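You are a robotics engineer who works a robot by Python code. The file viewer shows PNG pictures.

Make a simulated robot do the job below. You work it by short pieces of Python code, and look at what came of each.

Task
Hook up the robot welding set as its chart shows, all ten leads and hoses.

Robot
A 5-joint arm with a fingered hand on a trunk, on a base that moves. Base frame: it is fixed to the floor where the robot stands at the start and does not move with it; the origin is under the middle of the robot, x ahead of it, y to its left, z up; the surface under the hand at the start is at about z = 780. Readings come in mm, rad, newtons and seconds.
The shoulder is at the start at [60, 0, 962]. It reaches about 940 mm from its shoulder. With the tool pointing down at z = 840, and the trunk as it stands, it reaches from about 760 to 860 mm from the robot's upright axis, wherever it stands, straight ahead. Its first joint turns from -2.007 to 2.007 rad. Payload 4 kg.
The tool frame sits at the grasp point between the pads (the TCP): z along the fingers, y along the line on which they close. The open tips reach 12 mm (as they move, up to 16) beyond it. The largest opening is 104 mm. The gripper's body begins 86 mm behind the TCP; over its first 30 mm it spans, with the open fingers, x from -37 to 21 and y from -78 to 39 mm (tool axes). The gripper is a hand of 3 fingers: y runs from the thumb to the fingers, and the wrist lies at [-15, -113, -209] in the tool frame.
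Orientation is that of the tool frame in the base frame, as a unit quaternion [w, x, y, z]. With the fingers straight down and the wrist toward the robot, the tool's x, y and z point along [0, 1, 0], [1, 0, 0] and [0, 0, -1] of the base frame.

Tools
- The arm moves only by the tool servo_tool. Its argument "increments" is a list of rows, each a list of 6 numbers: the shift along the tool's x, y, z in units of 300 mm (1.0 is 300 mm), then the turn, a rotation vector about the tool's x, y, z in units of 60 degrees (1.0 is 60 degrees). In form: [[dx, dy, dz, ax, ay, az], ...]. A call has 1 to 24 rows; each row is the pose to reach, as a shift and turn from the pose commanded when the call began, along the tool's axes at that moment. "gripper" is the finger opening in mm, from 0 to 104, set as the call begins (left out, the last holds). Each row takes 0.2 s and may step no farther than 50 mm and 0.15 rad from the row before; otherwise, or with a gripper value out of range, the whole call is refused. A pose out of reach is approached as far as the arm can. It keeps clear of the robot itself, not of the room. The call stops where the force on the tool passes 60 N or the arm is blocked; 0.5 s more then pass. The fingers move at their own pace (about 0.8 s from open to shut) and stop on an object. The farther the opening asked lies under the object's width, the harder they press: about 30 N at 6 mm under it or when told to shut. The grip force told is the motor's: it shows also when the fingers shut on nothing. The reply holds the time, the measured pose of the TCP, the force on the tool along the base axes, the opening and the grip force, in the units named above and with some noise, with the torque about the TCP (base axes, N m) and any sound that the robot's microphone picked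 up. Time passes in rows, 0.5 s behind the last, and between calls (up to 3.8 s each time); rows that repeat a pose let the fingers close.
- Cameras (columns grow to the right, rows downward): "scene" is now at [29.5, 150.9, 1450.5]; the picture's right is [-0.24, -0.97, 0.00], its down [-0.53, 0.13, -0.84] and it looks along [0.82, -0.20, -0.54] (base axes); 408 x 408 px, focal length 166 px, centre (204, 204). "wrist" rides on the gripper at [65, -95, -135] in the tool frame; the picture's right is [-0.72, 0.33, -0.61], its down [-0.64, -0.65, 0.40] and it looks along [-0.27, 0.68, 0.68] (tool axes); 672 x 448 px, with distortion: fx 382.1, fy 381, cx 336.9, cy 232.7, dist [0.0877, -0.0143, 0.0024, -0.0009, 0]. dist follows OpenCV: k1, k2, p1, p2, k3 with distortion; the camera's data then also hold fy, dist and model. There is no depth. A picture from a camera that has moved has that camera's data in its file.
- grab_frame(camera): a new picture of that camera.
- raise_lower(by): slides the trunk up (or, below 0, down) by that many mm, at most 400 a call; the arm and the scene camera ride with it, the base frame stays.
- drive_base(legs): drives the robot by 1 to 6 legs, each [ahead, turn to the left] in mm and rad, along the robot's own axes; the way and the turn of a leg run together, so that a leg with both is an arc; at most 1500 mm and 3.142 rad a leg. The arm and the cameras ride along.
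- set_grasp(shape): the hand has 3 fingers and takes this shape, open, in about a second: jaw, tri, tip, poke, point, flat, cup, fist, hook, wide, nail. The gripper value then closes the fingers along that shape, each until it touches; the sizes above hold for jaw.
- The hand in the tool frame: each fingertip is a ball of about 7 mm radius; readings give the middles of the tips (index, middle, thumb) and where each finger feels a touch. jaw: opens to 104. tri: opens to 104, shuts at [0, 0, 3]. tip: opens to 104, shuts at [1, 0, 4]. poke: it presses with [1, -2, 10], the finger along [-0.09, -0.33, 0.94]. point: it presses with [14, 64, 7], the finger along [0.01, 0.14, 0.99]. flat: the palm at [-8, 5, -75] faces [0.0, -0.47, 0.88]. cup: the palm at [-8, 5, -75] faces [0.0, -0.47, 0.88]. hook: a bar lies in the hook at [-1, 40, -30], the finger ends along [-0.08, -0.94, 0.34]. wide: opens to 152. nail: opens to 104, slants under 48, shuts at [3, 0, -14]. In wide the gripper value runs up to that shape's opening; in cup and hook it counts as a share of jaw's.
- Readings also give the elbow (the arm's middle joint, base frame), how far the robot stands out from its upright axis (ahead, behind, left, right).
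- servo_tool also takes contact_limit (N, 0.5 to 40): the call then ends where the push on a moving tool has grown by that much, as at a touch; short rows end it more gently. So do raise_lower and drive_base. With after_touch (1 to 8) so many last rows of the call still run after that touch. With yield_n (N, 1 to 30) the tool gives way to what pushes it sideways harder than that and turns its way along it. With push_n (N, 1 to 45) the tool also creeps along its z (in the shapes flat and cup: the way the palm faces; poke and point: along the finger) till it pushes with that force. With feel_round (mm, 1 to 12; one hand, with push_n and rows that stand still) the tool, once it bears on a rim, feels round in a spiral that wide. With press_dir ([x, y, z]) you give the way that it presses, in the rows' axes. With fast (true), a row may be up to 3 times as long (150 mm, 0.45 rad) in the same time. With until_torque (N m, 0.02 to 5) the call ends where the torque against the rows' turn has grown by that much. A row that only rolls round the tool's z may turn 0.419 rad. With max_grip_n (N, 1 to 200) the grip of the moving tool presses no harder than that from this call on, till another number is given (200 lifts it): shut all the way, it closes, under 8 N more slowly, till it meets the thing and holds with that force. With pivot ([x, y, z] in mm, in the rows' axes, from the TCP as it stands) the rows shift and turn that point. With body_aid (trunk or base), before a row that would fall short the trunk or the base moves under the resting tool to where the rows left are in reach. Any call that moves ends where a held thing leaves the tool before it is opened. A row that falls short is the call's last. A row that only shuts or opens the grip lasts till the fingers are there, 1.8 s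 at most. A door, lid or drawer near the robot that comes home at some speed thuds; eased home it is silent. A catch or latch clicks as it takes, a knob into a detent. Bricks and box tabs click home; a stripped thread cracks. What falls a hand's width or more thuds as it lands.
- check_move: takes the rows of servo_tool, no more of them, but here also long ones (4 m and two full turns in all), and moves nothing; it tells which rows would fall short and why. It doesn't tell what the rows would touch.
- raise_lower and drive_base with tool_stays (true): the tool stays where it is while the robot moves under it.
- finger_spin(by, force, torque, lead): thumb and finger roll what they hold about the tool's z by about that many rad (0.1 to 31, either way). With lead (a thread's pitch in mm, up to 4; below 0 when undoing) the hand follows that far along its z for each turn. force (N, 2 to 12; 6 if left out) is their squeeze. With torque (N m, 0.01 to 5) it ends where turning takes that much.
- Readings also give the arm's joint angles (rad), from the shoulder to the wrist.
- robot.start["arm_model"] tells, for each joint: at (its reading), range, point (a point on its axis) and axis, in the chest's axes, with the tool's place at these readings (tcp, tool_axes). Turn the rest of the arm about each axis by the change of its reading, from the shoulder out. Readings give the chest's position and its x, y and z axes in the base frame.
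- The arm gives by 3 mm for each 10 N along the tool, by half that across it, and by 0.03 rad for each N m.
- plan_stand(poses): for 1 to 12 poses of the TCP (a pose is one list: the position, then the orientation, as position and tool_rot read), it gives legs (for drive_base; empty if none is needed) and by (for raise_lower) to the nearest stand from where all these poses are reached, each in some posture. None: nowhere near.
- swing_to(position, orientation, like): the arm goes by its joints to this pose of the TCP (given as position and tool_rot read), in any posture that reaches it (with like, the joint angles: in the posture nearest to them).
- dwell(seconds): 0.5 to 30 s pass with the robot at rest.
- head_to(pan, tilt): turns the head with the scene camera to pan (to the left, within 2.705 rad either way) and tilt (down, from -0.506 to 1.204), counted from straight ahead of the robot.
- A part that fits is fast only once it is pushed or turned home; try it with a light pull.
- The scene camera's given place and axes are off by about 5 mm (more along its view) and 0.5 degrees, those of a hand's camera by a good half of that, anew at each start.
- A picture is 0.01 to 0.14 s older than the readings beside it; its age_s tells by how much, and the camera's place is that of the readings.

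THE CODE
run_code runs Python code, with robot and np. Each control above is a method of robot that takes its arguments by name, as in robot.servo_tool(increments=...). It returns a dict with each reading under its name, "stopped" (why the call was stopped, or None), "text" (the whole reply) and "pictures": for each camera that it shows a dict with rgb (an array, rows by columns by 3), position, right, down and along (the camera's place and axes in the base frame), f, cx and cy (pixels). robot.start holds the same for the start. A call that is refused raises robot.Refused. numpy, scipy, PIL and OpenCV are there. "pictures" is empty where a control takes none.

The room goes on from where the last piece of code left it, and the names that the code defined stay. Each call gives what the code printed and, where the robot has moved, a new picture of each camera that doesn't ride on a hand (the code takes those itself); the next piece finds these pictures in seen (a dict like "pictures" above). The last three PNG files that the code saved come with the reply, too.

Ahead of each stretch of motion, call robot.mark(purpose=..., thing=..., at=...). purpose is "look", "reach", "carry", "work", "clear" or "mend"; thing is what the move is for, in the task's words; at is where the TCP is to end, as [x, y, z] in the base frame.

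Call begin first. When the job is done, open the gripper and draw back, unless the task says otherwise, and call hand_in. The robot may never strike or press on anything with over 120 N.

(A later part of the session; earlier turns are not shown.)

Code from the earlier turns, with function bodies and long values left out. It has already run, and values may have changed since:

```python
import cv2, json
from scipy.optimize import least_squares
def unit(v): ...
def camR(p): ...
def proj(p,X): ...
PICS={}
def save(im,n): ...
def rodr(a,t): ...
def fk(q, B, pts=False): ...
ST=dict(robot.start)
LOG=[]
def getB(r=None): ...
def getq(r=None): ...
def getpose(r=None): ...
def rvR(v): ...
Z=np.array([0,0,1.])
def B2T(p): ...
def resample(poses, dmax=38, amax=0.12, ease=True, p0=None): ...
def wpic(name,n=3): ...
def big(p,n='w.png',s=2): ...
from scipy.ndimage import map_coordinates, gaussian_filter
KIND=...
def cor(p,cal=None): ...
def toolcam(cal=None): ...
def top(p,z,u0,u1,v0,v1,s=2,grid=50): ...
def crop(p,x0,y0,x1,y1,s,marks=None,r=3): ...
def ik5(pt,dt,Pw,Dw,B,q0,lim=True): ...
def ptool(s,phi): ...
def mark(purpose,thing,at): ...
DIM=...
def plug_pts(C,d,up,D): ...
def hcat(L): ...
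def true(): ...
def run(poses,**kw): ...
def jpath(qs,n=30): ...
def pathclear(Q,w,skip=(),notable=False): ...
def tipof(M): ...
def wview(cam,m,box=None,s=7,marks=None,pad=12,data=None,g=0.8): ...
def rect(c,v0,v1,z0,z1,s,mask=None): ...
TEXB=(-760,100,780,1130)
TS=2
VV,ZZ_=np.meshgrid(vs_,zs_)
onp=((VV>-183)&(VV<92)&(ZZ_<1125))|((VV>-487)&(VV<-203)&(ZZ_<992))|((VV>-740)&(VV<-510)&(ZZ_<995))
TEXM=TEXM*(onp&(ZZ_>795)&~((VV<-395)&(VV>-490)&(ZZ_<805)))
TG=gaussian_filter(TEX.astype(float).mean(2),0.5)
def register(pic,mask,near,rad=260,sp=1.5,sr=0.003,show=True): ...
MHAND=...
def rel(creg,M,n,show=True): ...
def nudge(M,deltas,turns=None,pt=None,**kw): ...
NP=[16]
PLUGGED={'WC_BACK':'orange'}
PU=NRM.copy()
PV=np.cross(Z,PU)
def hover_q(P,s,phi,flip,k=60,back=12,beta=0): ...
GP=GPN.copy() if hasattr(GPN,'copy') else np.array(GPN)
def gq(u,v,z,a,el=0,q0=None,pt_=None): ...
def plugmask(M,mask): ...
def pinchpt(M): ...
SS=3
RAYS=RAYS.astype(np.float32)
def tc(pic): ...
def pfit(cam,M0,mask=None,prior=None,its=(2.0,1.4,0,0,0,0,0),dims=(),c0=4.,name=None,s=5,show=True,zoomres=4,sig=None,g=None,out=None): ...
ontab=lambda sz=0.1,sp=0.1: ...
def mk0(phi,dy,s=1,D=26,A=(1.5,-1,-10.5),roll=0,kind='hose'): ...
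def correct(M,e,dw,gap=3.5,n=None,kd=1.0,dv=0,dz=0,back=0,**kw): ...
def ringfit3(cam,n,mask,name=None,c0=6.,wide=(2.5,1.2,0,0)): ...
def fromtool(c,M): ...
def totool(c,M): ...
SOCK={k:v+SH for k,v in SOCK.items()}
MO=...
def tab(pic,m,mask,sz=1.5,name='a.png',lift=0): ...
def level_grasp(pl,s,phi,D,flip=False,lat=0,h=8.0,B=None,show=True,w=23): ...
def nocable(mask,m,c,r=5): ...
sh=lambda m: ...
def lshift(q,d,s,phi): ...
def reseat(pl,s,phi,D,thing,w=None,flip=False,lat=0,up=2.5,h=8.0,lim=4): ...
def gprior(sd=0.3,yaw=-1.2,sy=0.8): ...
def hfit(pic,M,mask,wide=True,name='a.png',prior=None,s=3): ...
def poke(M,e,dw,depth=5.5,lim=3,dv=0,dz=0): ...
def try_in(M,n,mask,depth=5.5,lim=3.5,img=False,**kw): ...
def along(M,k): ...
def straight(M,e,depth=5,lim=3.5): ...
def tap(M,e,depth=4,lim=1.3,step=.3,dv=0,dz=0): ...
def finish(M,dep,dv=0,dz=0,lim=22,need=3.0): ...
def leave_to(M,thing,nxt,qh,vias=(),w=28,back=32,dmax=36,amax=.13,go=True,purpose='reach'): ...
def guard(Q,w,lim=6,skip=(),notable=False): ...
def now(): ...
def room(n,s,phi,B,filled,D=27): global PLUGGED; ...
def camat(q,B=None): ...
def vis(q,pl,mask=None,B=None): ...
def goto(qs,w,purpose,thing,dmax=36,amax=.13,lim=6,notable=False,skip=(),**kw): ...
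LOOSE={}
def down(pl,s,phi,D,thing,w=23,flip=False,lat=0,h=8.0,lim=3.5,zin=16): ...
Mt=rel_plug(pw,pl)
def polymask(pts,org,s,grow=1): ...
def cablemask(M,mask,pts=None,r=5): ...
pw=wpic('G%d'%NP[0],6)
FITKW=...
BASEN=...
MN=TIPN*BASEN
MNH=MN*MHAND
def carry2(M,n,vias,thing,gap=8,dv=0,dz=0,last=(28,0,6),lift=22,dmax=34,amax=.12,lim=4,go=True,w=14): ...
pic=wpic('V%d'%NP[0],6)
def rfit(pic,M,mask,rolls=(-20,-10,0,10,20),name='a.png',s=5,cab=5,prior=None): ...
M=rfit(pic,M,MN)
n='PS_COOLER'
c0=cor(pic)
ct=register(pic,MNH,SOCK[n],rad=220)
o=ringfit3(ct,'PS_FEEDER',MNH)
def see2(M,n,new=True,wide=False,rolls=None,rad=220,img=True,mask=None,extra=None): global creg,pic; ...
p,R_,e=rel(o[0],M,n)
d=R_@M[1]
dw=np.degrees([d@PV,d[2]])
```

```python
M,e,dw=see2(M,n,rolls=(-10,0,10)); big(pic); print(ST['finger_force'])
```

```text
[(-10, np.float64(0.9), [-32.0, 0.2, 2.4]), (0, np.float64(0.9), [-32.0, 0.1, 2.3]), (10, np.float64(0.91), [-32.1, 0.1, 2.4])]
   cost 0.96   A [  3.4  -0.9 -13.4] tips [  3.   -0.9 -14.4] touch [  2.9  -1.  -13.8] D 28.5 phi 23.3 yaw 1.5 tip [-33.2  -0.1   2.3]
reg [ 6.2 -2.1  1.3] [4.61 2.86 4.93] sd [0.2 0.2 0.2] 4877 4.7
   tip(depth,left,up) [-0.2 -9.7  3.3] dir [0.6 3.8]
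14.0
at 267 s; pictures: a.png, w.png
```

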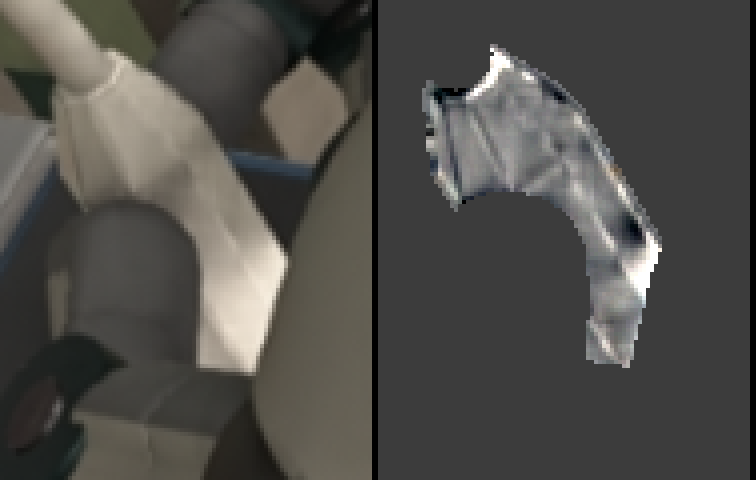

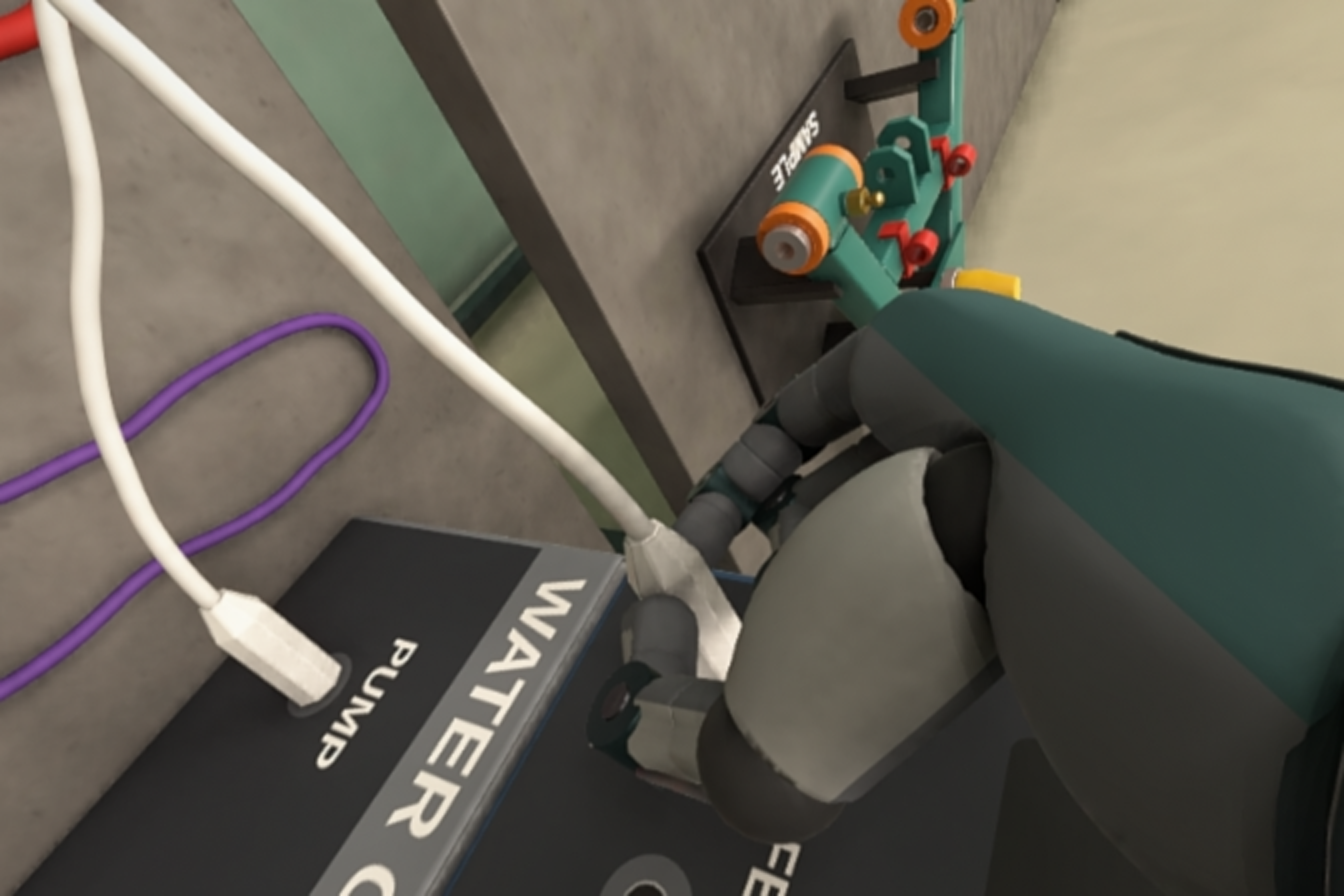

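```python
for l in LOG:
    if 'fingertips' in l and l.get('finger_force',0)>5 and l.get('shape')=='nail' and l['t']>150: 
        T=np.array(l['fingertips']); print(l['t'],l['gripper_width'],l['finger_force'],T[0],T[2],'pl',np.degrees(unit(T[0]-T[2])[[0,2]]).round(1))
pa,pb=PICS['V%d'%(NP[0]-1)],pic
save(hcat([crop(pa,290,180,410,400,4),crop(pb,290,180,410,400,4),crop(pw,290,180,410,400,4)]),'m.png')
```

```text
150.1 6.0 30.2 [  2.5  11.3 -11. ] [  0.  -10.7 -16.3] pl [ 6.3 13.3]
172.9 8.5 30.1 [  3.1   9.6 -14. ] [  1.4 -13.4 -16.4] pl [4.2 5.9]
174.7 8.6 8.8 [  4.   10.6 -12.5] [  1.7 -14.2 -15.7] pl [5.2 7.3]
175.3 7.5 30.1 [  2.9   9.5 -14.1] [  1.7 -13.8 -15. ] pl [2.9 2.2]
178.1 7.3 29.2 [  2.9   9.5 -14.1] [  1.7 -13.8 -15. ] pl [2.9 2.2]
180.5 7.2 29.6 [  2.9   9.5 -14.1] [  2.4 -13.1 -16.6] pl [1.3 6.3]
182.8 7.2 29.5 [  2.9   9.5 -14.1] [  1.2 -12.9 -16.1] pl [4.3 5.1]
184.8 7.2 29.8 [  2.9   9.5 -14.1] [  1.2 -12.9 -16.1] pl [4.3 5.1]
186.6 7.0 29.5 [  2.9   9.5 -14.1] [  1.2 -12.9 -16.1] pl [4.3 5.1]
188.3 6.3 29.5 [  4.5  10.4 -13.2] [  0.5 -12.7 -14.7] pl [9.8 3.7]
190.3 6.2 29.7 [  4.5  10.4 -13.2] [ -1.9 -11.7 -15.1] pl [15.9  4.7]
211.8 13.5 14.8 [  3.4  12.7 -13.2] [  1.4 -15.  -15. ] pl [4.1 3.7]
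213.6 10.8 7.7 [  2.9  12.1 -14.8] [  2.6 -13.3 -15. ] pl [0.7 0.5]
214.5 9.0 13.6 [  2.9  11.2 -13.6] [  2.6 -13.3 -15. ] pl [0.7 3.3]
219.7 8.5 13.0 [  2.6  11.3 -13.3] [  2.6 -13.3 -15. ] pl [0. 4.]
221.5 8.8 18.0 [  3.3  10.9 -14. ] [  2.6 -13.3 -15. ] pl [1.7 2.4]
223.6 8.1 21.1 [  4.7   9.9 -13.1] [  1.7 -12.8 -14.3] pl [7.5 3. ]
224.5 8.8 14.2 [  3.1  11.2 -13.1] [  4.5 -13.7 -15.4] pl [-3.2  5.3]
225.6 8.8 13.8 [  3.1  11.2 -13.1] [  4.5 -13.7 -15.4] pl [-3.2  5.3]
227.2 8.8 20.8 [  2.9  11.  -14. ] [  4.5 -13.7 -15.4] pl [-3.7  3.2]
228.9 8.9 12.7 [  3.3  11.  -14.1] [  4.5 -13.7 -15.4] pl [-2.8  3. ]
230.7 8.4 13.3 [  3.9  11.6 -13. ] [  2.4 -12.6 -15.4] pl [3.5 5.6]
231.8 8.4 13.2 [  3.9  11.6 -13. ] [  2.4 -12.6 -15.4] pl [3.5 5.6]
234.9 8.4 13.5 [  3.9  11.6 -13. ] [  2.4 -12.6 -15.4] pl [3.5 5.6]
236.3 8.5 30.2 [  3.5  10.9 -13.8] [  1.3 -12.9 -15.9] pl [5.3 5. ]
237.8 8.6 30.8 [  3.1  11.4 -13.5] [ -1.1 -11.3 -15.8] pl [10.4  5.7]
244.2 40.9 24.7 [  3.5  18.2 -15.4] [ -3.4 -33.3  -8.3] pl [ 7.5 -7.8]
245.1 13.7 30.0 [  4.8   4.2 -23.4] [ -0.1  -9.5 -17.4] pl [ 17.8 -21.8]
260.4 12.9 15.9 [  3.2  12.5 -14.2] [  2.5 -13.8 -16. ] pl [1.5 3.9]
264.5 10.1 13.7 [  6.   13.  -13.8] [  2.9 -12.6 -14.4] pl [6.9 1.3]
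266.6 10.1 14.0 [  2.9  12.5 -14.3] [  3.  -14.3 -14.6] pl [-0.2  0.6]
at 267 s; pictures: m.png
```

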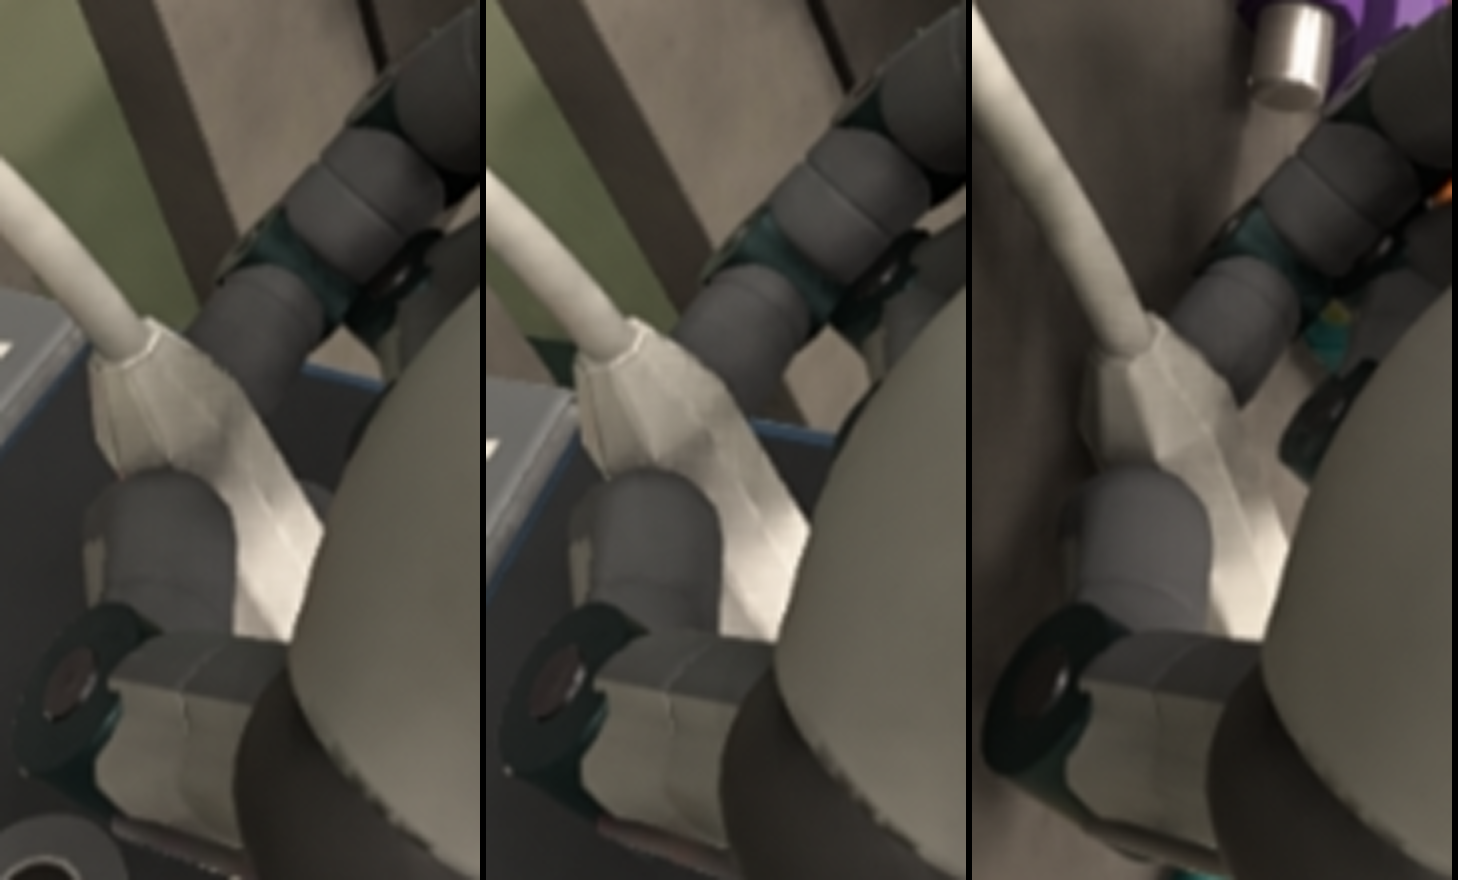

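```python
print(TEXB,TS)
PLN=unit([.05,1,.065]); GT=np.array([2.75,-.8,-14.5]); YG=[-.3]; YAW={1:-1.2,-1:0.}
def gprior(sd=0.4,yaw=None,sy=0.9,yg=None):
    yg=YG[0] if yg is None else yg
    return lambda m:np.array([((m[0]-m[1]*((m[0]-GT)@m[1]))[1]-yg)/sd,(np.degrees(m[1]@PLN)-(YAW[int(np.sign(m[1][0]))] if yaw is None else yaw))/sy])
def pinchpt(M): return M[0]-M[1]*((M[0]-GT)@M[1])
def ginfo(pic,M): print('   A',pinchpt(M).round(1),'D',round((M[0]-GT)@M[1],1),'phi',round(np.degrees(np.arcsin(M[1][2])),1),'yaw',round(np.degrees(M[1]@PLN),1),'tip',tipof(M).round(1))
# independent estimates: the grip picture on the table, and the picture alone
mk_=nocable(MN,M,toolcam(),5); c=cor(pw); M0=mk0(32,0,-1,D=28.7,A=(3.6,.2,-13.9),kind='ctl'); M0=(M0[0],M0[1],Mt[2],M0[3])
m,cost=pfit(c,fromtool(c,M0),nocable(MN,M0,toolcam(),5),prior=ontab(.5,.4),its=(1,0,0,0,0,0,0,0),show=True,**FITKW); ginfo(pw,totool(c,m)); print(B2T(m[0]-m[1]*20))
for P_ in (pa,pb):
  for yw in (-4,0,4):
    m,cost=pfit(tc(P_),M,mk_,prior=gprior(yaw=yw,sy=.3),its=(1,0,0,0,0,0,0,0),show=False,**FITKW); print(round(cost,3),end=''); ginfo(P_,m)
```

```text
(-760, 100, 780, 1130) 2
pfit x [-0.19 -0.12  1.37  0.01  0.18 -0.78] last [-0.07  0.03 -0.01] sd [0.86 0.49 0.69] cost 0.767
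   A [  3.5   1.2 -13.2] D 29.2 phi 31.9 yaw -0.6 tip [-30.8   1.1   8.2]
[ 717.877 -347.679  787.583]
0.856   A [  3.2  -0.9 -13.5] D 28.8 phi 20.7 yaw -4.0 tip [-34.3  -2.8   0.7]
0.836   A [  3.2  -0.9 -13.5] D 28.2 phi 23.9 yaw -0.1 tip [-32.9  -0.1   2.5]
0.837   A [  3.3  -0.8 -13.5] D 27.5 phi 26.9 yaw 3.9 tip [-31.1   2.5   4.1]
0.956   A [  3.2  -0.8 -13.3] D 29.2 phi 20.0 yaw -4.0 tip [-34.8  -2.6   0.6]
0.972   A [  3.4  -0.5 -13.1] D 28.6 phi 23.4 yaw 0.0 tip [-33.3   0.3   2.8]
0.969   A [  3.4  -0.5 -13.2] D 27.9 phi 26.4 yaw 3.9 tip [-31.5   2.7   4.2]
at 267 s; pictures: none, as the robot has not moved
```

```python
TEX0=(TG.copy(),TEXM.copy())
def cmask(pic,grow=5,white=False):
    # pixels that are not strongly coloured (leads) and not the held plug
    lab=cv2.cvtColor(cv2.GaussianBlur(pic['rgb'],(0,0),1.),cv2.COLOR_RGB2LAB).astype(float); ch=np.hypot(lab[...,1]-129,lab[...,2]-131); m=(ch>24).astype(np.uint8)
    return (cv2.dilate(m,np.ones((grow,grow),np.uint8))==0).astype(np.uint8)
def plugged_mask(c,grow=9):
    m=np.zeros((448,672),np.uint8)
    for n in PLUGGED:
        D=DIM[KIND[n]]; X=plug_pts(SOCK[n],PU,Z,D)[0]; Xc=(X-c['position'])@camR(c)
        if (Xc[:,2]>20).all() and (np.hypot(Xc[:,0],Xc[:,1])<1.5*Xc[:,2]).all(): cv2.fillConvexPoly(m,cv2.convexHull(proj(c,X).round().astype(np.int32)),1)
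    return (cv2.dilate(m,np.ones((grow,grow),np.uint8))==0).astype(np.uint8)
def addtex(c,mask,box):
    global TG,TEXM
    t,m=rect(c,*TEXB,TS,mask); w=(m>0)&onp&(VV>box[0])&(VV<box[1])&(ZZ_>box[2])&(ZZ_<box[3]); inb=(VV>box[0])&(VV<box[1])&(ZZ_>box[2])&(ZZ_<box[3])
    G=gaussian_filter(t.astype(float).mean(2),.5); TG=TG.copy(); TEXM=TEXM.copy(); ring=cv2.dilate(inb.astype(np.uint8),np.ones((7,7),np.uint8))>0
    TG[ring]=G[ring]; TEXM[ring]=0; TEXM[w]=1
ca=o[0]; addtex(ca,MNH*plugged_mask(ca),(-25,88,800,935))
M=hfit(pic,M,mk_,wide=False,name=None,prior=gprior(sd=.2,sy=.4))
c=register(pic,MNH*plugged_mask(cor(pic)),SOCK[n],rad=220); rel(c,M,n)
o2=ringfit3(c,'PS_FEEDER',MNH,name='b.png'); print(o2 and (B2T(o2[1]).round(2),o2[2:]))
save(cv2.resize(np.clip(TG*(TEXM>0),0,255).astype(np.uint8),None,fx=.6,fy=.6),'m.png')
```

```text
cost 0.97   A [  3.4  -0.4 -13. ] D 28.7 phi 23.4 yaw 0.1 tip [-33.3   0.5   3. ]
reg [3.5 3.3 2.3] [ 0.2  -0.06  0.04] sd [0.1 0.1 0.1] 5634 1.7
   tip(depth,left,up) [-3.1 -3.1  4.1] dir [-3.7  5.4]
(array([ 0.05, -0.42,  0.  ]), (np.float64(-0.2906018194985757), np.float64(0.964183459767419)))
at 267 s; pictures: b.png, m.png
```

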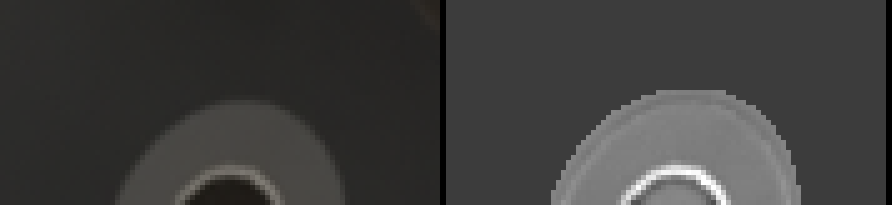

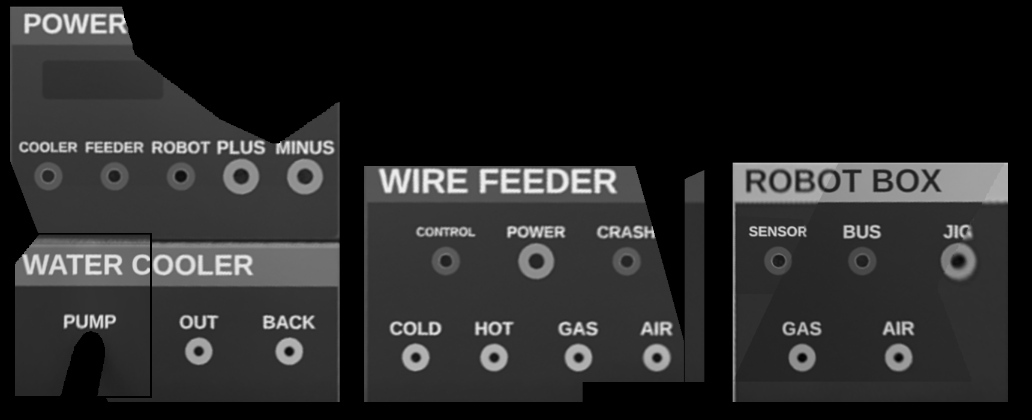

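```python
def see2(M,n,new=True,wide=False,rolls=None,rad=220,img=True,mask=None,extra=None,fit=True,prior=None):
    global pic,creg
    if new: NP[0]+=1; pic=wpic('V%d'%NP[0],6)
    mask=MN if mask is None else mask; cr_=5 if M[3]['W']<19 else 6.5; prior=prior or gprior(sd=.2,sy=.4)
    if wide: M=hfit(pic,M,nocable(mask,M,toolcam(),cr_),wide=True,name=None,prior=prior)
    if fit: M=rfit(pic,M,mask,rolls,name='a.png' if img else None,s=4,cab=cr_,prior=prior) if rolls else hfit(pic,M,nocable(mask,M,toolcam(),cr_),wide=False,name='a.png' if img else None,s=4,prior=prior)
    mh=plugmask(M,mask*MHAND)*plugged_mask(cor(pic))*cmask(pic); mh=mh if extra is None else mh*extra
    creg=register(pic,mh,SOCK[n],rad=rad); p,R,e=rel(creg,M,n); d=R@M[1]; return M,e,np.degrees([d@PV,d[2]])
p,R_,e=rel(c,M,n); d=R_@M[1]; dw=np.degrees([d@PV,d[2]]); e[1]-=.2
correct(M,e,dw,gap=2.4,kd=.8)
```

```text
tip(depth,left,up) [-3.1 -3.1  4.1] dir [-3.7  5.4]
t 268.0 stop None T [842.4  56.7 973.9] F [-0.6  0.2 -0.5] w 10.1 ff 13.4 q [-0.838  1.241  0.935  0.431 -0.925] cz 1289.7
    fingertips: [[2.9, 12.5, -14.3], [-8.5, -2.1, -59.1], [3.0, -14.3, -14.6]]
    touch: [[2.0, 6.7, -11.9], -, [3.4, -7.7, -14.6]]
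    stops so far: 1, the hardest at 66 N
    [('PS', 29.2, 19), ('WC_PUMP', 130.1, 0)]
at 268 s; pictures: scene
```

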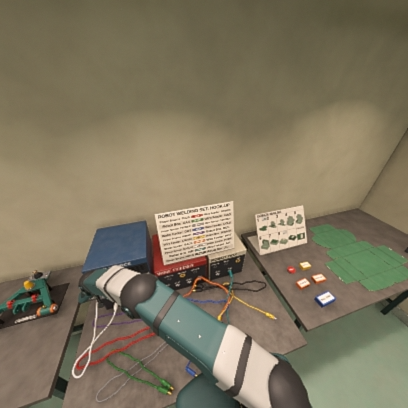

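```python
M,e,dw=see2(M,n,img=False)
if abs(e[1])<2 and abs(e[2])<2 and -4.5<e[0]<-1: dep=tap(M,e)
now()
```

```text
cost 0.78   A [  3.3  -0.3 -13.1] D 28.3 phi 23.5 yaw -0.1 tip [-32.9   0.4   2.6]
reg [3.6 1.3 1.6] [ 0.13  0.07 -0.  ] sd [0.1 0.1 0.1] 5264 1.5
   tip(depth,left,up) [-2.7  0.7 -0.3] dir [-1.3  1.2]
t 270.7 stop stopped in row 11: the force on the tool changed by as much as was asked; the commanded pose now lies on the row's line, as far along as the tool got T [844.8  56.2 974.2] F [-0.7  0.1 -0.8] w 10.5 ff 16.6 q [-0.834  1.243  0.93   0.435 -0.927] cz 1289.7
    fingertips: [[3.6, 10.9, -13.9], [-8.5, -2.1, -59.1], [3.0, -14.3, -14.6]]
    touch: [[1.2, 6.7, -11.9], -, [3.1, -8.6, -13.8]]
    stops so far: 1, the hardest at 66 N
    stopped in row 11: the force on the tool changed by as much as was asked; the commanded pose now lies on the row's line, as far along as the tool got
   now about [-0.3 -1.2 -0.1]
[05:31]
at 271 s; pictures: scene
```

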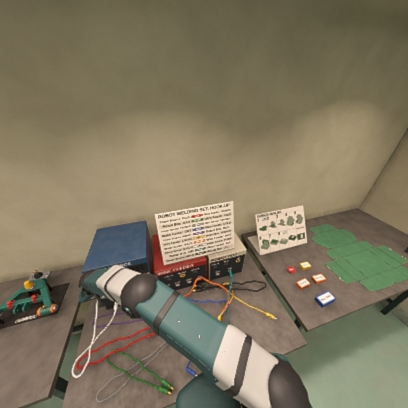

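```python
M,e,dw=see2(M,n,img=True); save(hcat([crop(PICS['V%d'%(NP[0]-1)],290,240,410,400,5),crop(pic,290,240,410,400,5)]),'m.png')
def unc(M,k=1.):
    # world shift (depth,left,up) of the tip for k degrees of yaw along the line of sight
    c=toolcam()['position']; A=pinchpt(M); v=unit(A-c); w=unit(v-M[1]*(v@M[1])); L=(tipof(M)-A)@M[1]; s=w*np.radians(k)*L/(w@PLN); R=fk(getq(),getB())[1]; x=R@s; return np.array([x@PU,x@PV,x[2]])
print(unc(M))
```

```text
cost 0.78   A [  3.4  -0.3 -13.2] D 28.1 phi 24.6 yaw -0.0 tip [-32.5   0.4   3.2]
reg [3.5 2.8 2.7] [ 0.19  0.05 -0.01] sd [0.1 0.1 0.1] 5503 1.6
   tip(depth,left,up) [-0.5 -0.3 -0.4] dir [-1.7  0.2]
[ 0.017  0.459 -0.737]
at 271 s; pictures: a.png, m.png
```

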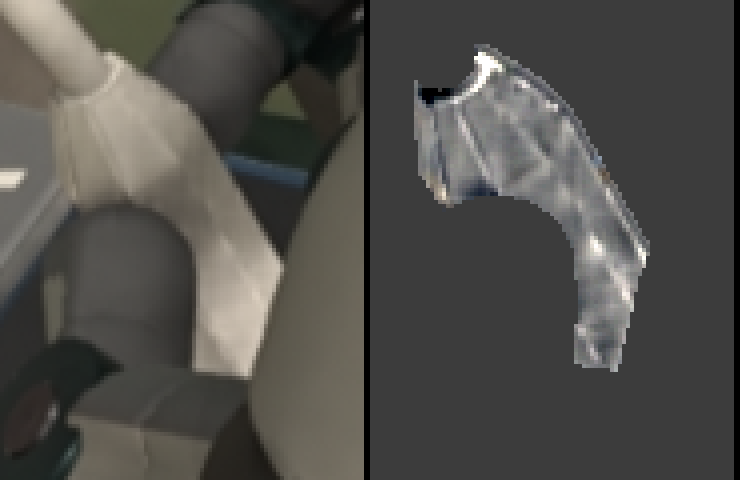

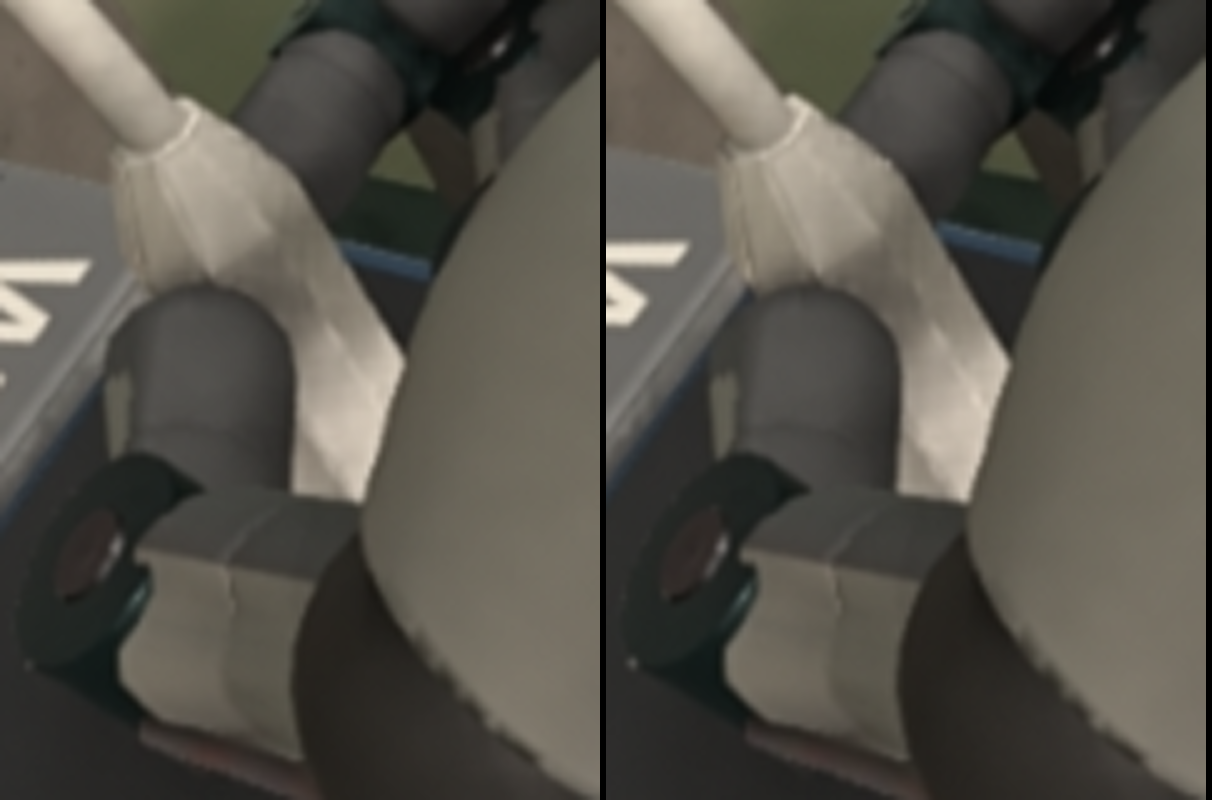

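```python
def tap2(M,e,dv=0,dz=0,depth=4,lim=1.3,step=.35,surf=-.3):
    g=-e[0]+surf; l,u=dv-e[1],dz-e[2]; ks=list(np.arange(-.9,1.5,step))+list(np.arange(1.9,depth+.3,.8)); ds=([(g-1.3,0,0)] if g<1 else [])+[(min(g-1.5,max(g-1.9,0)),l,u),(g-1.3,l,u)]+[(g+k,l,u) for k in ks]
    nudge(M,ds,contact_limit=lim)
def hunt(M,n,e,ks,seef=None,**kw):
    seef=seef or (lambda M:see2(M,n,img=False))
    for k in ks:
        k=k if isinstance(k,tuple) else (k,0); u_=unc(M); nn=unit([-u_[2],u_[1]]); tgt=-u_[1:]*k[0]+nn*k[1]; print('try',k,tgt.round(1))
        tap2(M,e,*tgt,**kw); M,e,dw=seef(M)
        if e[0]>1.0: print('IN at',k); break
    return M,e,dw
import io,contextlib
def brief(r):
    p,R=getpose(r) if 'position' in r else getpose(); st=r['stopped']
    print('t',r.get('t'),'stop',st and st[:60],'T',B2T(p).round(1),'F',B2T(r['ft_force']).round(1),'w',r.get('gripper_width'),'ff',r.get('finger_force'),'q',getq().round(2))
    known=('t:','position','tool_rot','ft_force','wrist_torque','gripper_width','finger_force','shape','joint angles','elbow','joints allow','trunk travel','robot x','stands out','chest','head pan','fingertips','stops so far: 1,','stopped in row','mean force')
    for l in r['text'].split('\n'):
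        if not l.startswith(known): print('   ',l)
M,e,dw=hunt(M,n,e,[1.6,-1.6])
```

```text
try (1.6, 0) [-0.7  1.2]
t 273.4 stop stopped in row 11: the force on the tool changed by as much  T [845.7  55.7 975.2] F [-0.7 -0.3  0.6] w 10.8 ff 17.9 q [-0.83  1.24  0.92  0.45 -0.94]
    touch: [[0.8, 6.6, -11.9], -, [2.1, -8.7, -15.0]]
   cost 0.73   A [  3.3  -0.3 -13.3] D 27.6 phi 24.1 yaw -0.0 tip [-32.2   0.4   2.6]
reg [4.6 2.4 0.8] [ 0.23 -0.1   0.04] sd [0.1 0.1 0.1] 5709 1.7
   tip(depth,left,up) [-1.  -0.5  0.7] dir [-1.1  0.6]
try (-1.6, 0) [ 0.7 -1.2]
t 275.3 stop stopped in row 7: the force on the tool changed by as much a T [846.3  56.4 974.2] F [-0.7 -0.6 -0.2] w 10.7 ff 14.2 q [-0.83  1.25  0.92  0.45 -0.93]
    touch: [[1.8, 7.8, -11.6], -, [3.1, -9.2, -14.3]]
   cost 0.78   A [  3.4  -0.3 -13. ] D 29.0 phi 22.7 yaw 0.1 tip [-33.8   0.6   2.5]
reg [3.4 2.5 1.2] [ 0.22  0.04 -0.01] sd [0.1 0.1 0.1] 5697 1.6
   tip(depth,left,up) [0.4 0.8 0.9] dir [-0.5  1.8]
at 275 s; pictures: scene
```

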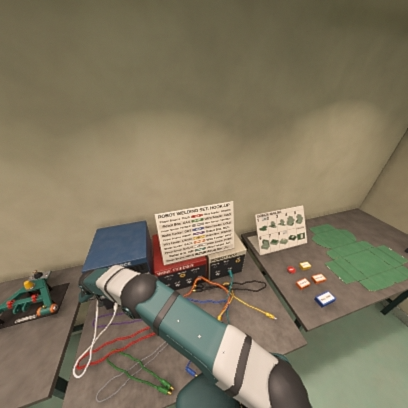

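```python
def surfpts(M,mask,er=1):
    # visible surface points of the plug (tool frame) on a pixel grid, with a rim of background
    t=toolcam(); m=np.zeros((448,672),np.uint8); cv2.fillConvexPoly(m,cv2.convexHull(proj(t,plug_pts(*M)[0]).round().astype(np.int32)),1); m=cv2.dilate(m,np.ones((3,3),np.uint8))*cv2.erode(mask,np.ones((1+2*er,)*2,np.uint8))
    yy,xx=np.nonzero(m); r=RAYS[yy*SS+SS//2,xx*SS+SS//2].astype(float)@camR(t).T; o=t['position']-M[0]; d=M[1]; rp=r-np.outer(r@d,d); op=o-d*(o@d); a=(rp**2).sum(1); b=rp@op; tm=-b/a
    h2=((op+rp*tm[:,None])**2).sum(1); tt=tm-np.sqrt(np.maximum((M[3]['W']*.5)**2-h2,0)/a); return t['position']+r*tt[:,None],xx,yy
def track(pic,ref,M,mask,show=True):
    # the plug's shift and pitch since the reference picture (yaw and sideways place held)
    t=toolcam(); X,xx,yy=surfpts(M,mask); A=pinchpt(M); e1=M[1]; e2=np.cross(PLN,e1); uv0=proj(t,X)
    def hp(p,s): g=p['rgb'].astype(float).mean(2); return gaussian_filter(g,s)-gaussian_filter(g,3.5)
    def tf(x): Rr=rvR(np.radians(x[2])*PLN+np.radians(x[3])*e1); return Rr,A+e1*x[0]+e2*x[1]
    x=np.zeros(4)
    for s in (1.6,.8):
        I0=hp(ref,s)[yy,xx]; G=hp(pic,s)
        def res(x): Rr,A2=tf(x); uv=proj(t,(X-A)@Rr.T+A2)-uv0; return np.r_[(map_coordinates(G,[yy+uv[:,1],xx+uv[:,0]],order=3,prefilter=False)-I0)/2.,x/[1,1,4,3]]
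        o=least_squares(res,x,loss='soft_l1',diff_step=None,x_scale=[.2,.2,1,2]); x=o.x
    Rr,A2=tf(x); M2=(A2+Rr@(M[0]-A),Rr@M[1],Rr@M[2],M[3])
    if show: print('   track',x.round(2),'res',round(np.median(np.abs(o.fun))*2,2),'tip',tipof(M2).round(1))
    return M2
ks=['V%d'%i for i in range(NP[0]-4,NP[0]+1)]; ref=PICS[ks[1]]
MN2=MN*cv2.erode(BASEN,np.ones((3,3),np.uint8))
M0=mk0(23.5,0,-1,D=28.3,A=(3.3,-.3,-13.1),kind='ctl'); M0=(M0[0],M0[1],M[2],M0[3]); mk_=nocable(MN2,M0,toolcam(),5.5)
for kw in ({},dict(g=1.5,c0=5),dict(g=2.0,c0=6)):
    FITKW=kw; Mr=hfit(ref,M0,mk_,wide=False,name='a.png' if kw.get('g')==1.5 else None,s=5,prior=gprior(sd=.2,sy=.4))
    if kw.get('g')==1.5: Mref=Mr
FITKW=dict(g=1.5,c0=5)
for k in ks:
    Mk=track(PICS[k],ref,Mref,MN2); c=register(PICS[k],MNH*plugged_mask(cor(PICS[k]))*cmask(PICS[k]),SOCK[n],rad=220,show=False); rel(c,Mk,n); rel(c,Mref,n)
save(wview(tc(ref),Mref,box=(295,245,395,375),s=8),'b.png')
```

```text
cost 0.97   A [  3.3  -0.3 -13.3] D 28.1 phi 23.6 yaw -0.1 tip [-32.8   0.4   2.5]
   cost 0.76   A [  3.3  -0.3 -13.3] D 27.9 phi 23.8 yaw -0.0 tip [-32.5   0.4   2.6]
   cost 0.7   A [  3.4  -0.3 -13.2] D 27.9 phi 24.0 yaw 0.1 tip [-32.5   0.5   2.8]
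   track [-0.07 -0.01  0.33  0.35] res 2.38 tip [-32.4   0.4   2.7]
   tip(depth,left,up) [-4.  -3.1  3.9] dir [-4.   4.7]
   tip(depth,left,up) [-4.  -3.1  4.1] dir [-3.9  5. ]
   track [-0.01 -0.    0.01  0.08] res 0.35 tip [-32.5   0.4   2.6]
   tip(depth,left,up) [-3.1  0.7 -0.4] dir [-1.4  0.9]
   tip(depth,left,up) [-3.1  0.7 -0.4] dir [-1.4  0.9]
   track [-0.16 -0.03  0.75 -0.2 ] res 1.09 tip [-32.2   0.4   2.9]
   tip(depth,left,up) [-0.9 -0.2 -0.3] dir [-1.7  0.2]
   tip(depth,left,up) [-0.7 -0.1  0.2] dir [-1.4  0.9]
   track [-0.15 -0.13  0.14 -0.06] res 1.39 tip [-32.4   0.4   2.5]
   tip(depth,left,up) [-0.8 -0.4  0.9] dir [-1.1  0.7]
   tip(depth,left,up) [-0.7 -0.4  0.8] dir [-1.1  0.8]
   track [ 0.21  0.08 -0.44 -0.5 ] res 1.49 tip [-32.8   0.5   2.4]
   tip(depth,left,up) [-0.4  0.5  0.6] dir [-0.9  1.2]
   tip(depth,left,up) [-0.7  0.5  0.4] dir [-1.   0.8]
at 275 s; pictures: a.png, b.png
```

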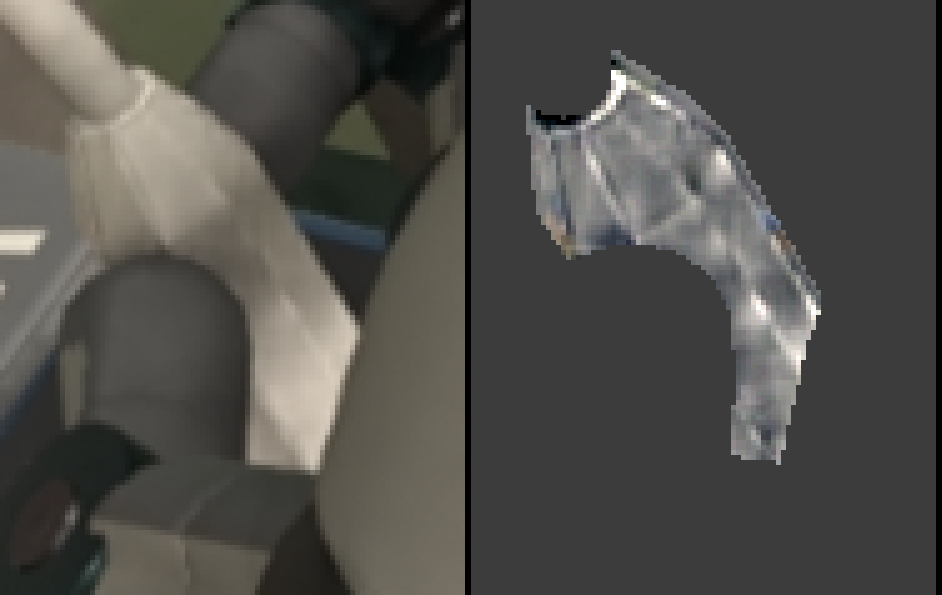

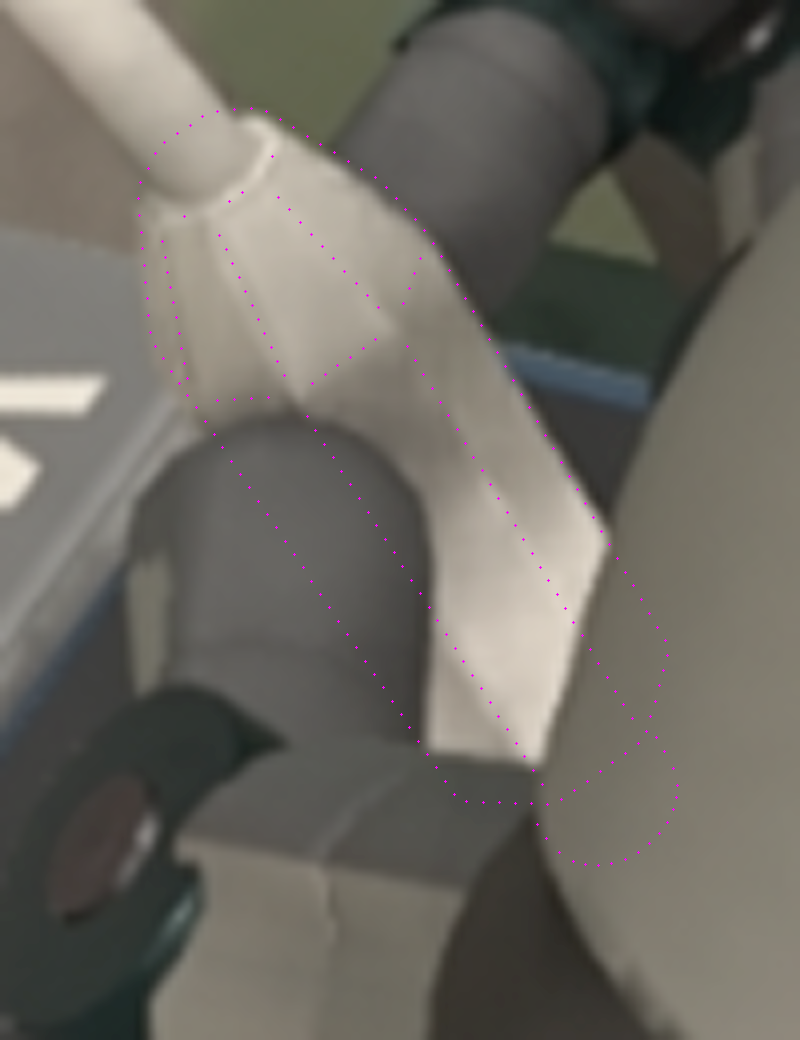

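```python
REF=[ref,Mref]
def see3(n,mask=None,rad=220,show=False):
    global pic,creg
    NP[0]+=1; pic=wpic('V%d'%NP[0],5); mask=MN2 if mask is None else mask; M=track(pic,REF[0],REF[1],mask,show)
    creg=register(pic,plugmask(M,mask*MHAND)*plugged_mask(cor(pic))*cmask(pic),SOCK[n],rad=rad,show=show); p,R,e=rel(creg,M,n); d=R@M[1]; return M,e,np.degrees([d@PV,d[2]])
def quiet(f,*a,**k):
    with contextlib.redirect_stdout(io.StringIO()): return f(*a,**k)
TAPS=[(-.15,0),(-.4,.85),(.5,.5)]
def peck(M,n,e,tgt,surf=-.7,lim=1.3,depth=4,seef=see3):
    g=surf-e[0]; l,u=tgt[0]-e[1],tgt[1]-e[2]
    if g<1.2 or max(abs(l),abs(u))>.8:
        b=min(0,g-1.8); quiet(nudge,M,([(b,0,0)] if g<1.2 else [])+[(b,l,u)]); M,e,dw=seef(n); g=surf-e[0]; l,u=tgt[0]-e[1],tgt[1]-e[2]
    ks=list(np.arange(-.8,1.5,.38))+list(np.arange(1.9,depth+.3,.8)); r=quiet(nudge,M,[(max(g-1.4,0),l,u)]+[(g+k,l,u) for k in ks],contact_limit=lim); print('   ',r['stopped'] and r['stopped'][:18],'ff',r['finger_force'])
    M,e,dw=seef(n); TAPS.append(tuple(e[1:].round(2))); return M,e,dw,e[0]>surf+1.2
M,e,dw=see3(n)
M,e,dw,ok=peck(M,n,e,(.8,-1.3))
if not ok: M,e,dw,ok=peck(M,n,e,(-1.2,2.0))
print(ok,TAPS)
```

```text
tip(depth,left,up) [-0.4  0.5  0.6] dir [-0.9  1.2]
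   tip(depth,left,up) [-1.9  1.4 -1.4] dir [-0.8  1.3]
    None ff 13.1
   tip(depth,left,up) [ 1.5  0.9 -1.2] dir [-0.3  2.8]
True [(-0.15, 0), (-0.4, 0.85), (0.5, 0.5), (np.float64(0.89), np.float64(-1.21))]
at 279 s; pictures: scene
```

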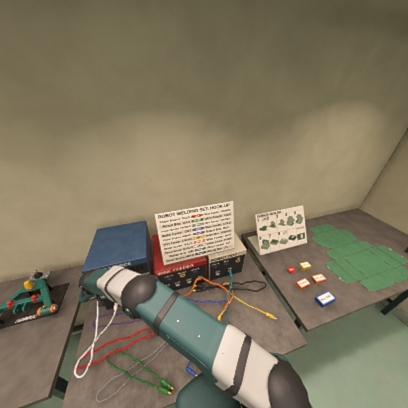

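```python
h,dep=finish(M,2.2,dz=.8); print(h,dep)
```

```text
t 280.3 stop None T [850.8  58.5 972.2] F [-4.4  1.1 -1.2] w 10.8 ff 29.7 q [-0.83  1.27  0.87  0.47 -0.94]
    touch: [[0.6, 6.3, -11.7], -, [3.3, -8.4, -13.6]]
   depth about 7.7
t 281.4 stop None T [858.5  57.6 972.8] F [-11.6   1.8  -1.1] w 11.3 ff 30.0 q [-0.82  1.3   0.82  0.5  -0.95]
    touch: [[1.1, 7.2, -11.9], -, [3.8, -7.8, -13.5]]
    heard: snap
   depth about 14.5
snap 14.507681608831039
at 281 s; pictures: scene
```

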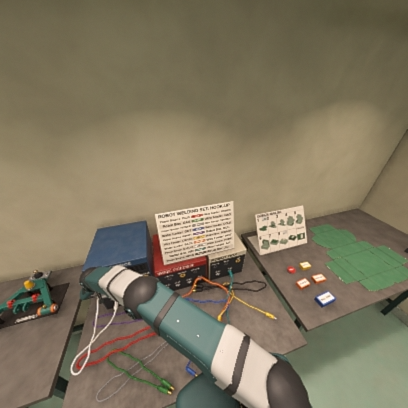

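```python
NP[0]+=1; pic=wpic('V%d'%NP[0],4); SEAT={n:(pic,M)}
c=register(pic,plugmask(M,MN2*MHAND)*plugged_mask(cor(pic))*cmask(pic),SOCK[n],rad=220); ms=totool(c,(SOCK[n],PU,Z,M[3])); ginfo(pic,ms); Mk=track(pic,REF[0],REF[1],MN2); ginfo(pic,Mk)
def leave2(M,n,col,thing,nxt,qh,vias=(),w=26,back=32,dmax=36,amax=.13,go=True,purpose='reach',lim=6,w2_=None):
    B=getB(); q=getq(); p0,R0=fk(q,B); out=-R0[:,2]; out=unit(out-PU*(out@PU)); t0=p0+R0@GP; d0=R0@M[1]; qs=[]
    for a,b in((10,3),(back,18)):
        q,e=ik5(GP,M[1],t0+out*a-PU*b,d0,B,q); qs.append(q)
    if n: PLUGGED[n]=col
    rest=list(vias)+([qh] if qh is not None else []); P_,Q=jpath(qs+rest); print('release',pathclear(Q[:60],w,skip=(n,)))
    if rest: guard(Q[60:],w,lim)
    if not go: return
    mark('clear',thing,fk(qs[-1],B)[0]); p,R=true()
    run([(p-PU*.5,R),(p-PU*1.5+out*1.5,R)]+resample(P_[12:61],12,.06,ease=not rest),gripper=w,max_grip_n=200)
    if rest: return goto(rest,w2_ or w,purpose,nxt,dmax,amax,lim=lim-1)
pl=LOOSE['tealB']; P=pl[0]-pl[1]*20
for ph in (-35,-42,-48): level_grasp(pl,1,ph,20)
for k in (50,62,75):
    for b in (-10,10,25): print(k,b,vis(hover_q(P,1,-40,False,k,b),pl),end=' ')
    print()
qh=hover_q(P,1,-40,False,62,20); print(B2T(fk(qh,getB())[0]))
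ptn=ptool(-1,25)[0]; v1=gq(770,-60,1000,-5,0,pt_=ptn); v2=gq(735,-230,920,-20,0,q0=v1,pt_=ptn)
leave2(M,n,'white','white lead plug','teal hose plug',qh,[v1,v2],go=False)
```

```text
reg [4.3 2.7 1.2] [ 0.06 -0.02  0.01] sd [0.1 0.1 0.1] 6594 2.0
   A [  2.7  -2.5 -14.5] D 26.6 phi 24.5 yaw 1.2 tip [-31.8  -1.    1.2]
   track [-1.73 -0.68  0.16 -0.22] res 2.82 tip [-31.2   0.4   1.3]
   A [  3.   -0.3 -13.9] D 26.2 phi 24.0 yaw -0.0 tip [-31.2   0.4   1.3]
phi -35 e 0.0 off -17.2 q [-0.34  1.39  1.86 -0.97 -0.86] own (1.7, 24) [('WF_COLD', 51.4, 6), ('WF', 71.6, 19)]
phi -42 e 0.0 off -12.5 q [-0.35  1.43  1.86 -1.09 -0.98] own (2.1, 24) [('WF_COLD', 54.9, 21), ('WF', 75.8, 19)]
phi -48 e 0.0 off -9.1 q [-0.35  1.47  1.85 -1.19 -1.07] own (2.3, 24) [('WF_COLD', 57.5, 20), ('WF', 79.3, 19)]
50 -10 (0.0, [276.0, 326.0]) 50 10 (1.0, [267.0, 299.0]) 50 25 (10.0, [259.0, 278.0]) 
62 -10 (0.0, [264.0, 333.0]) 62 10 (13.0, [255.0, 306.0]) 62 25 (19.0, [247.0, 286.0]) 
75 -10 (1.0, [251.0, 341.0]) 75 10 (21.0, [243.0, 314.0]) 75 25 (30.0, [235.0, 294.0]) 
[ 775.873 -316.978  826.008]
release [('PS', 13.7, (19, 0)), ('WC_PUMP', 128.2, (0, 0)), ('WF', 155.1, (27, 59))]
path [('table', 47.2, (0, 90)), ('WF_COLD', 50.4, (2, 82)), ('WF', 83.2, (19, 73))]
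at 282 s; pictures: none, as the robot has not moved
```

```python
YG[0]=-1.0; YAW[-1]=-.4
leave2(M,n,'white','white lead plug','teal hose plug',qh,[v1,v2],w2_=23)
```

```text
release [('PS', 13.7, (19, 0)), ('WC_PUMP', 128.2, (0, 0)), ('WF', 155.1, (27, 59))]
path [('table', 47.2, (0, 90)), ('WF_COLD', 50.4, (2, 82)), ('WF', 83.2, (19, 73))]
t 287.0 stop None T [785.7 -49.8 995.7] F [-0.3  0.7 -0.4] w 26.3 ff 0.1 q [-0.78  0.89  1.6   0.13 -0.95]
path [('table', 46.8, (0, 90)), ('WF_COLD', 51.2, (2, 82)), ('PS_COOLER', 81.5, (19, 0))]
t 289.8 stop None T [ 773.1 -321.4  824.6] F [-0.9  0.8  0. ] w 22.4 ff 0.1 q [-0.37  1.28  2.03 -1.08 -0.95]
at 290 s; pictures: scene
```

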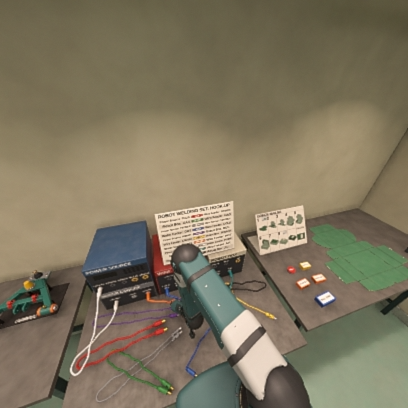

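```python
NP[0]+=1; pw=wpic('H%d'%NP[0]); big(pw); FITKW={}; pl=tab(pw,pl,MO); save(top(cor(pw),787,690,870,-440,-210,4,25),'b.png'); now()
```

```text
costs [np.float64(1.16), np.float64(1.33), np.float64(1.37)] 1.01
   mid [ 787.2 -323.8  786.6] low -2.3 ang 161.2 pitch -4.0
[05:37]
at 290 s; pictures: w.png, a.png, b.png
```

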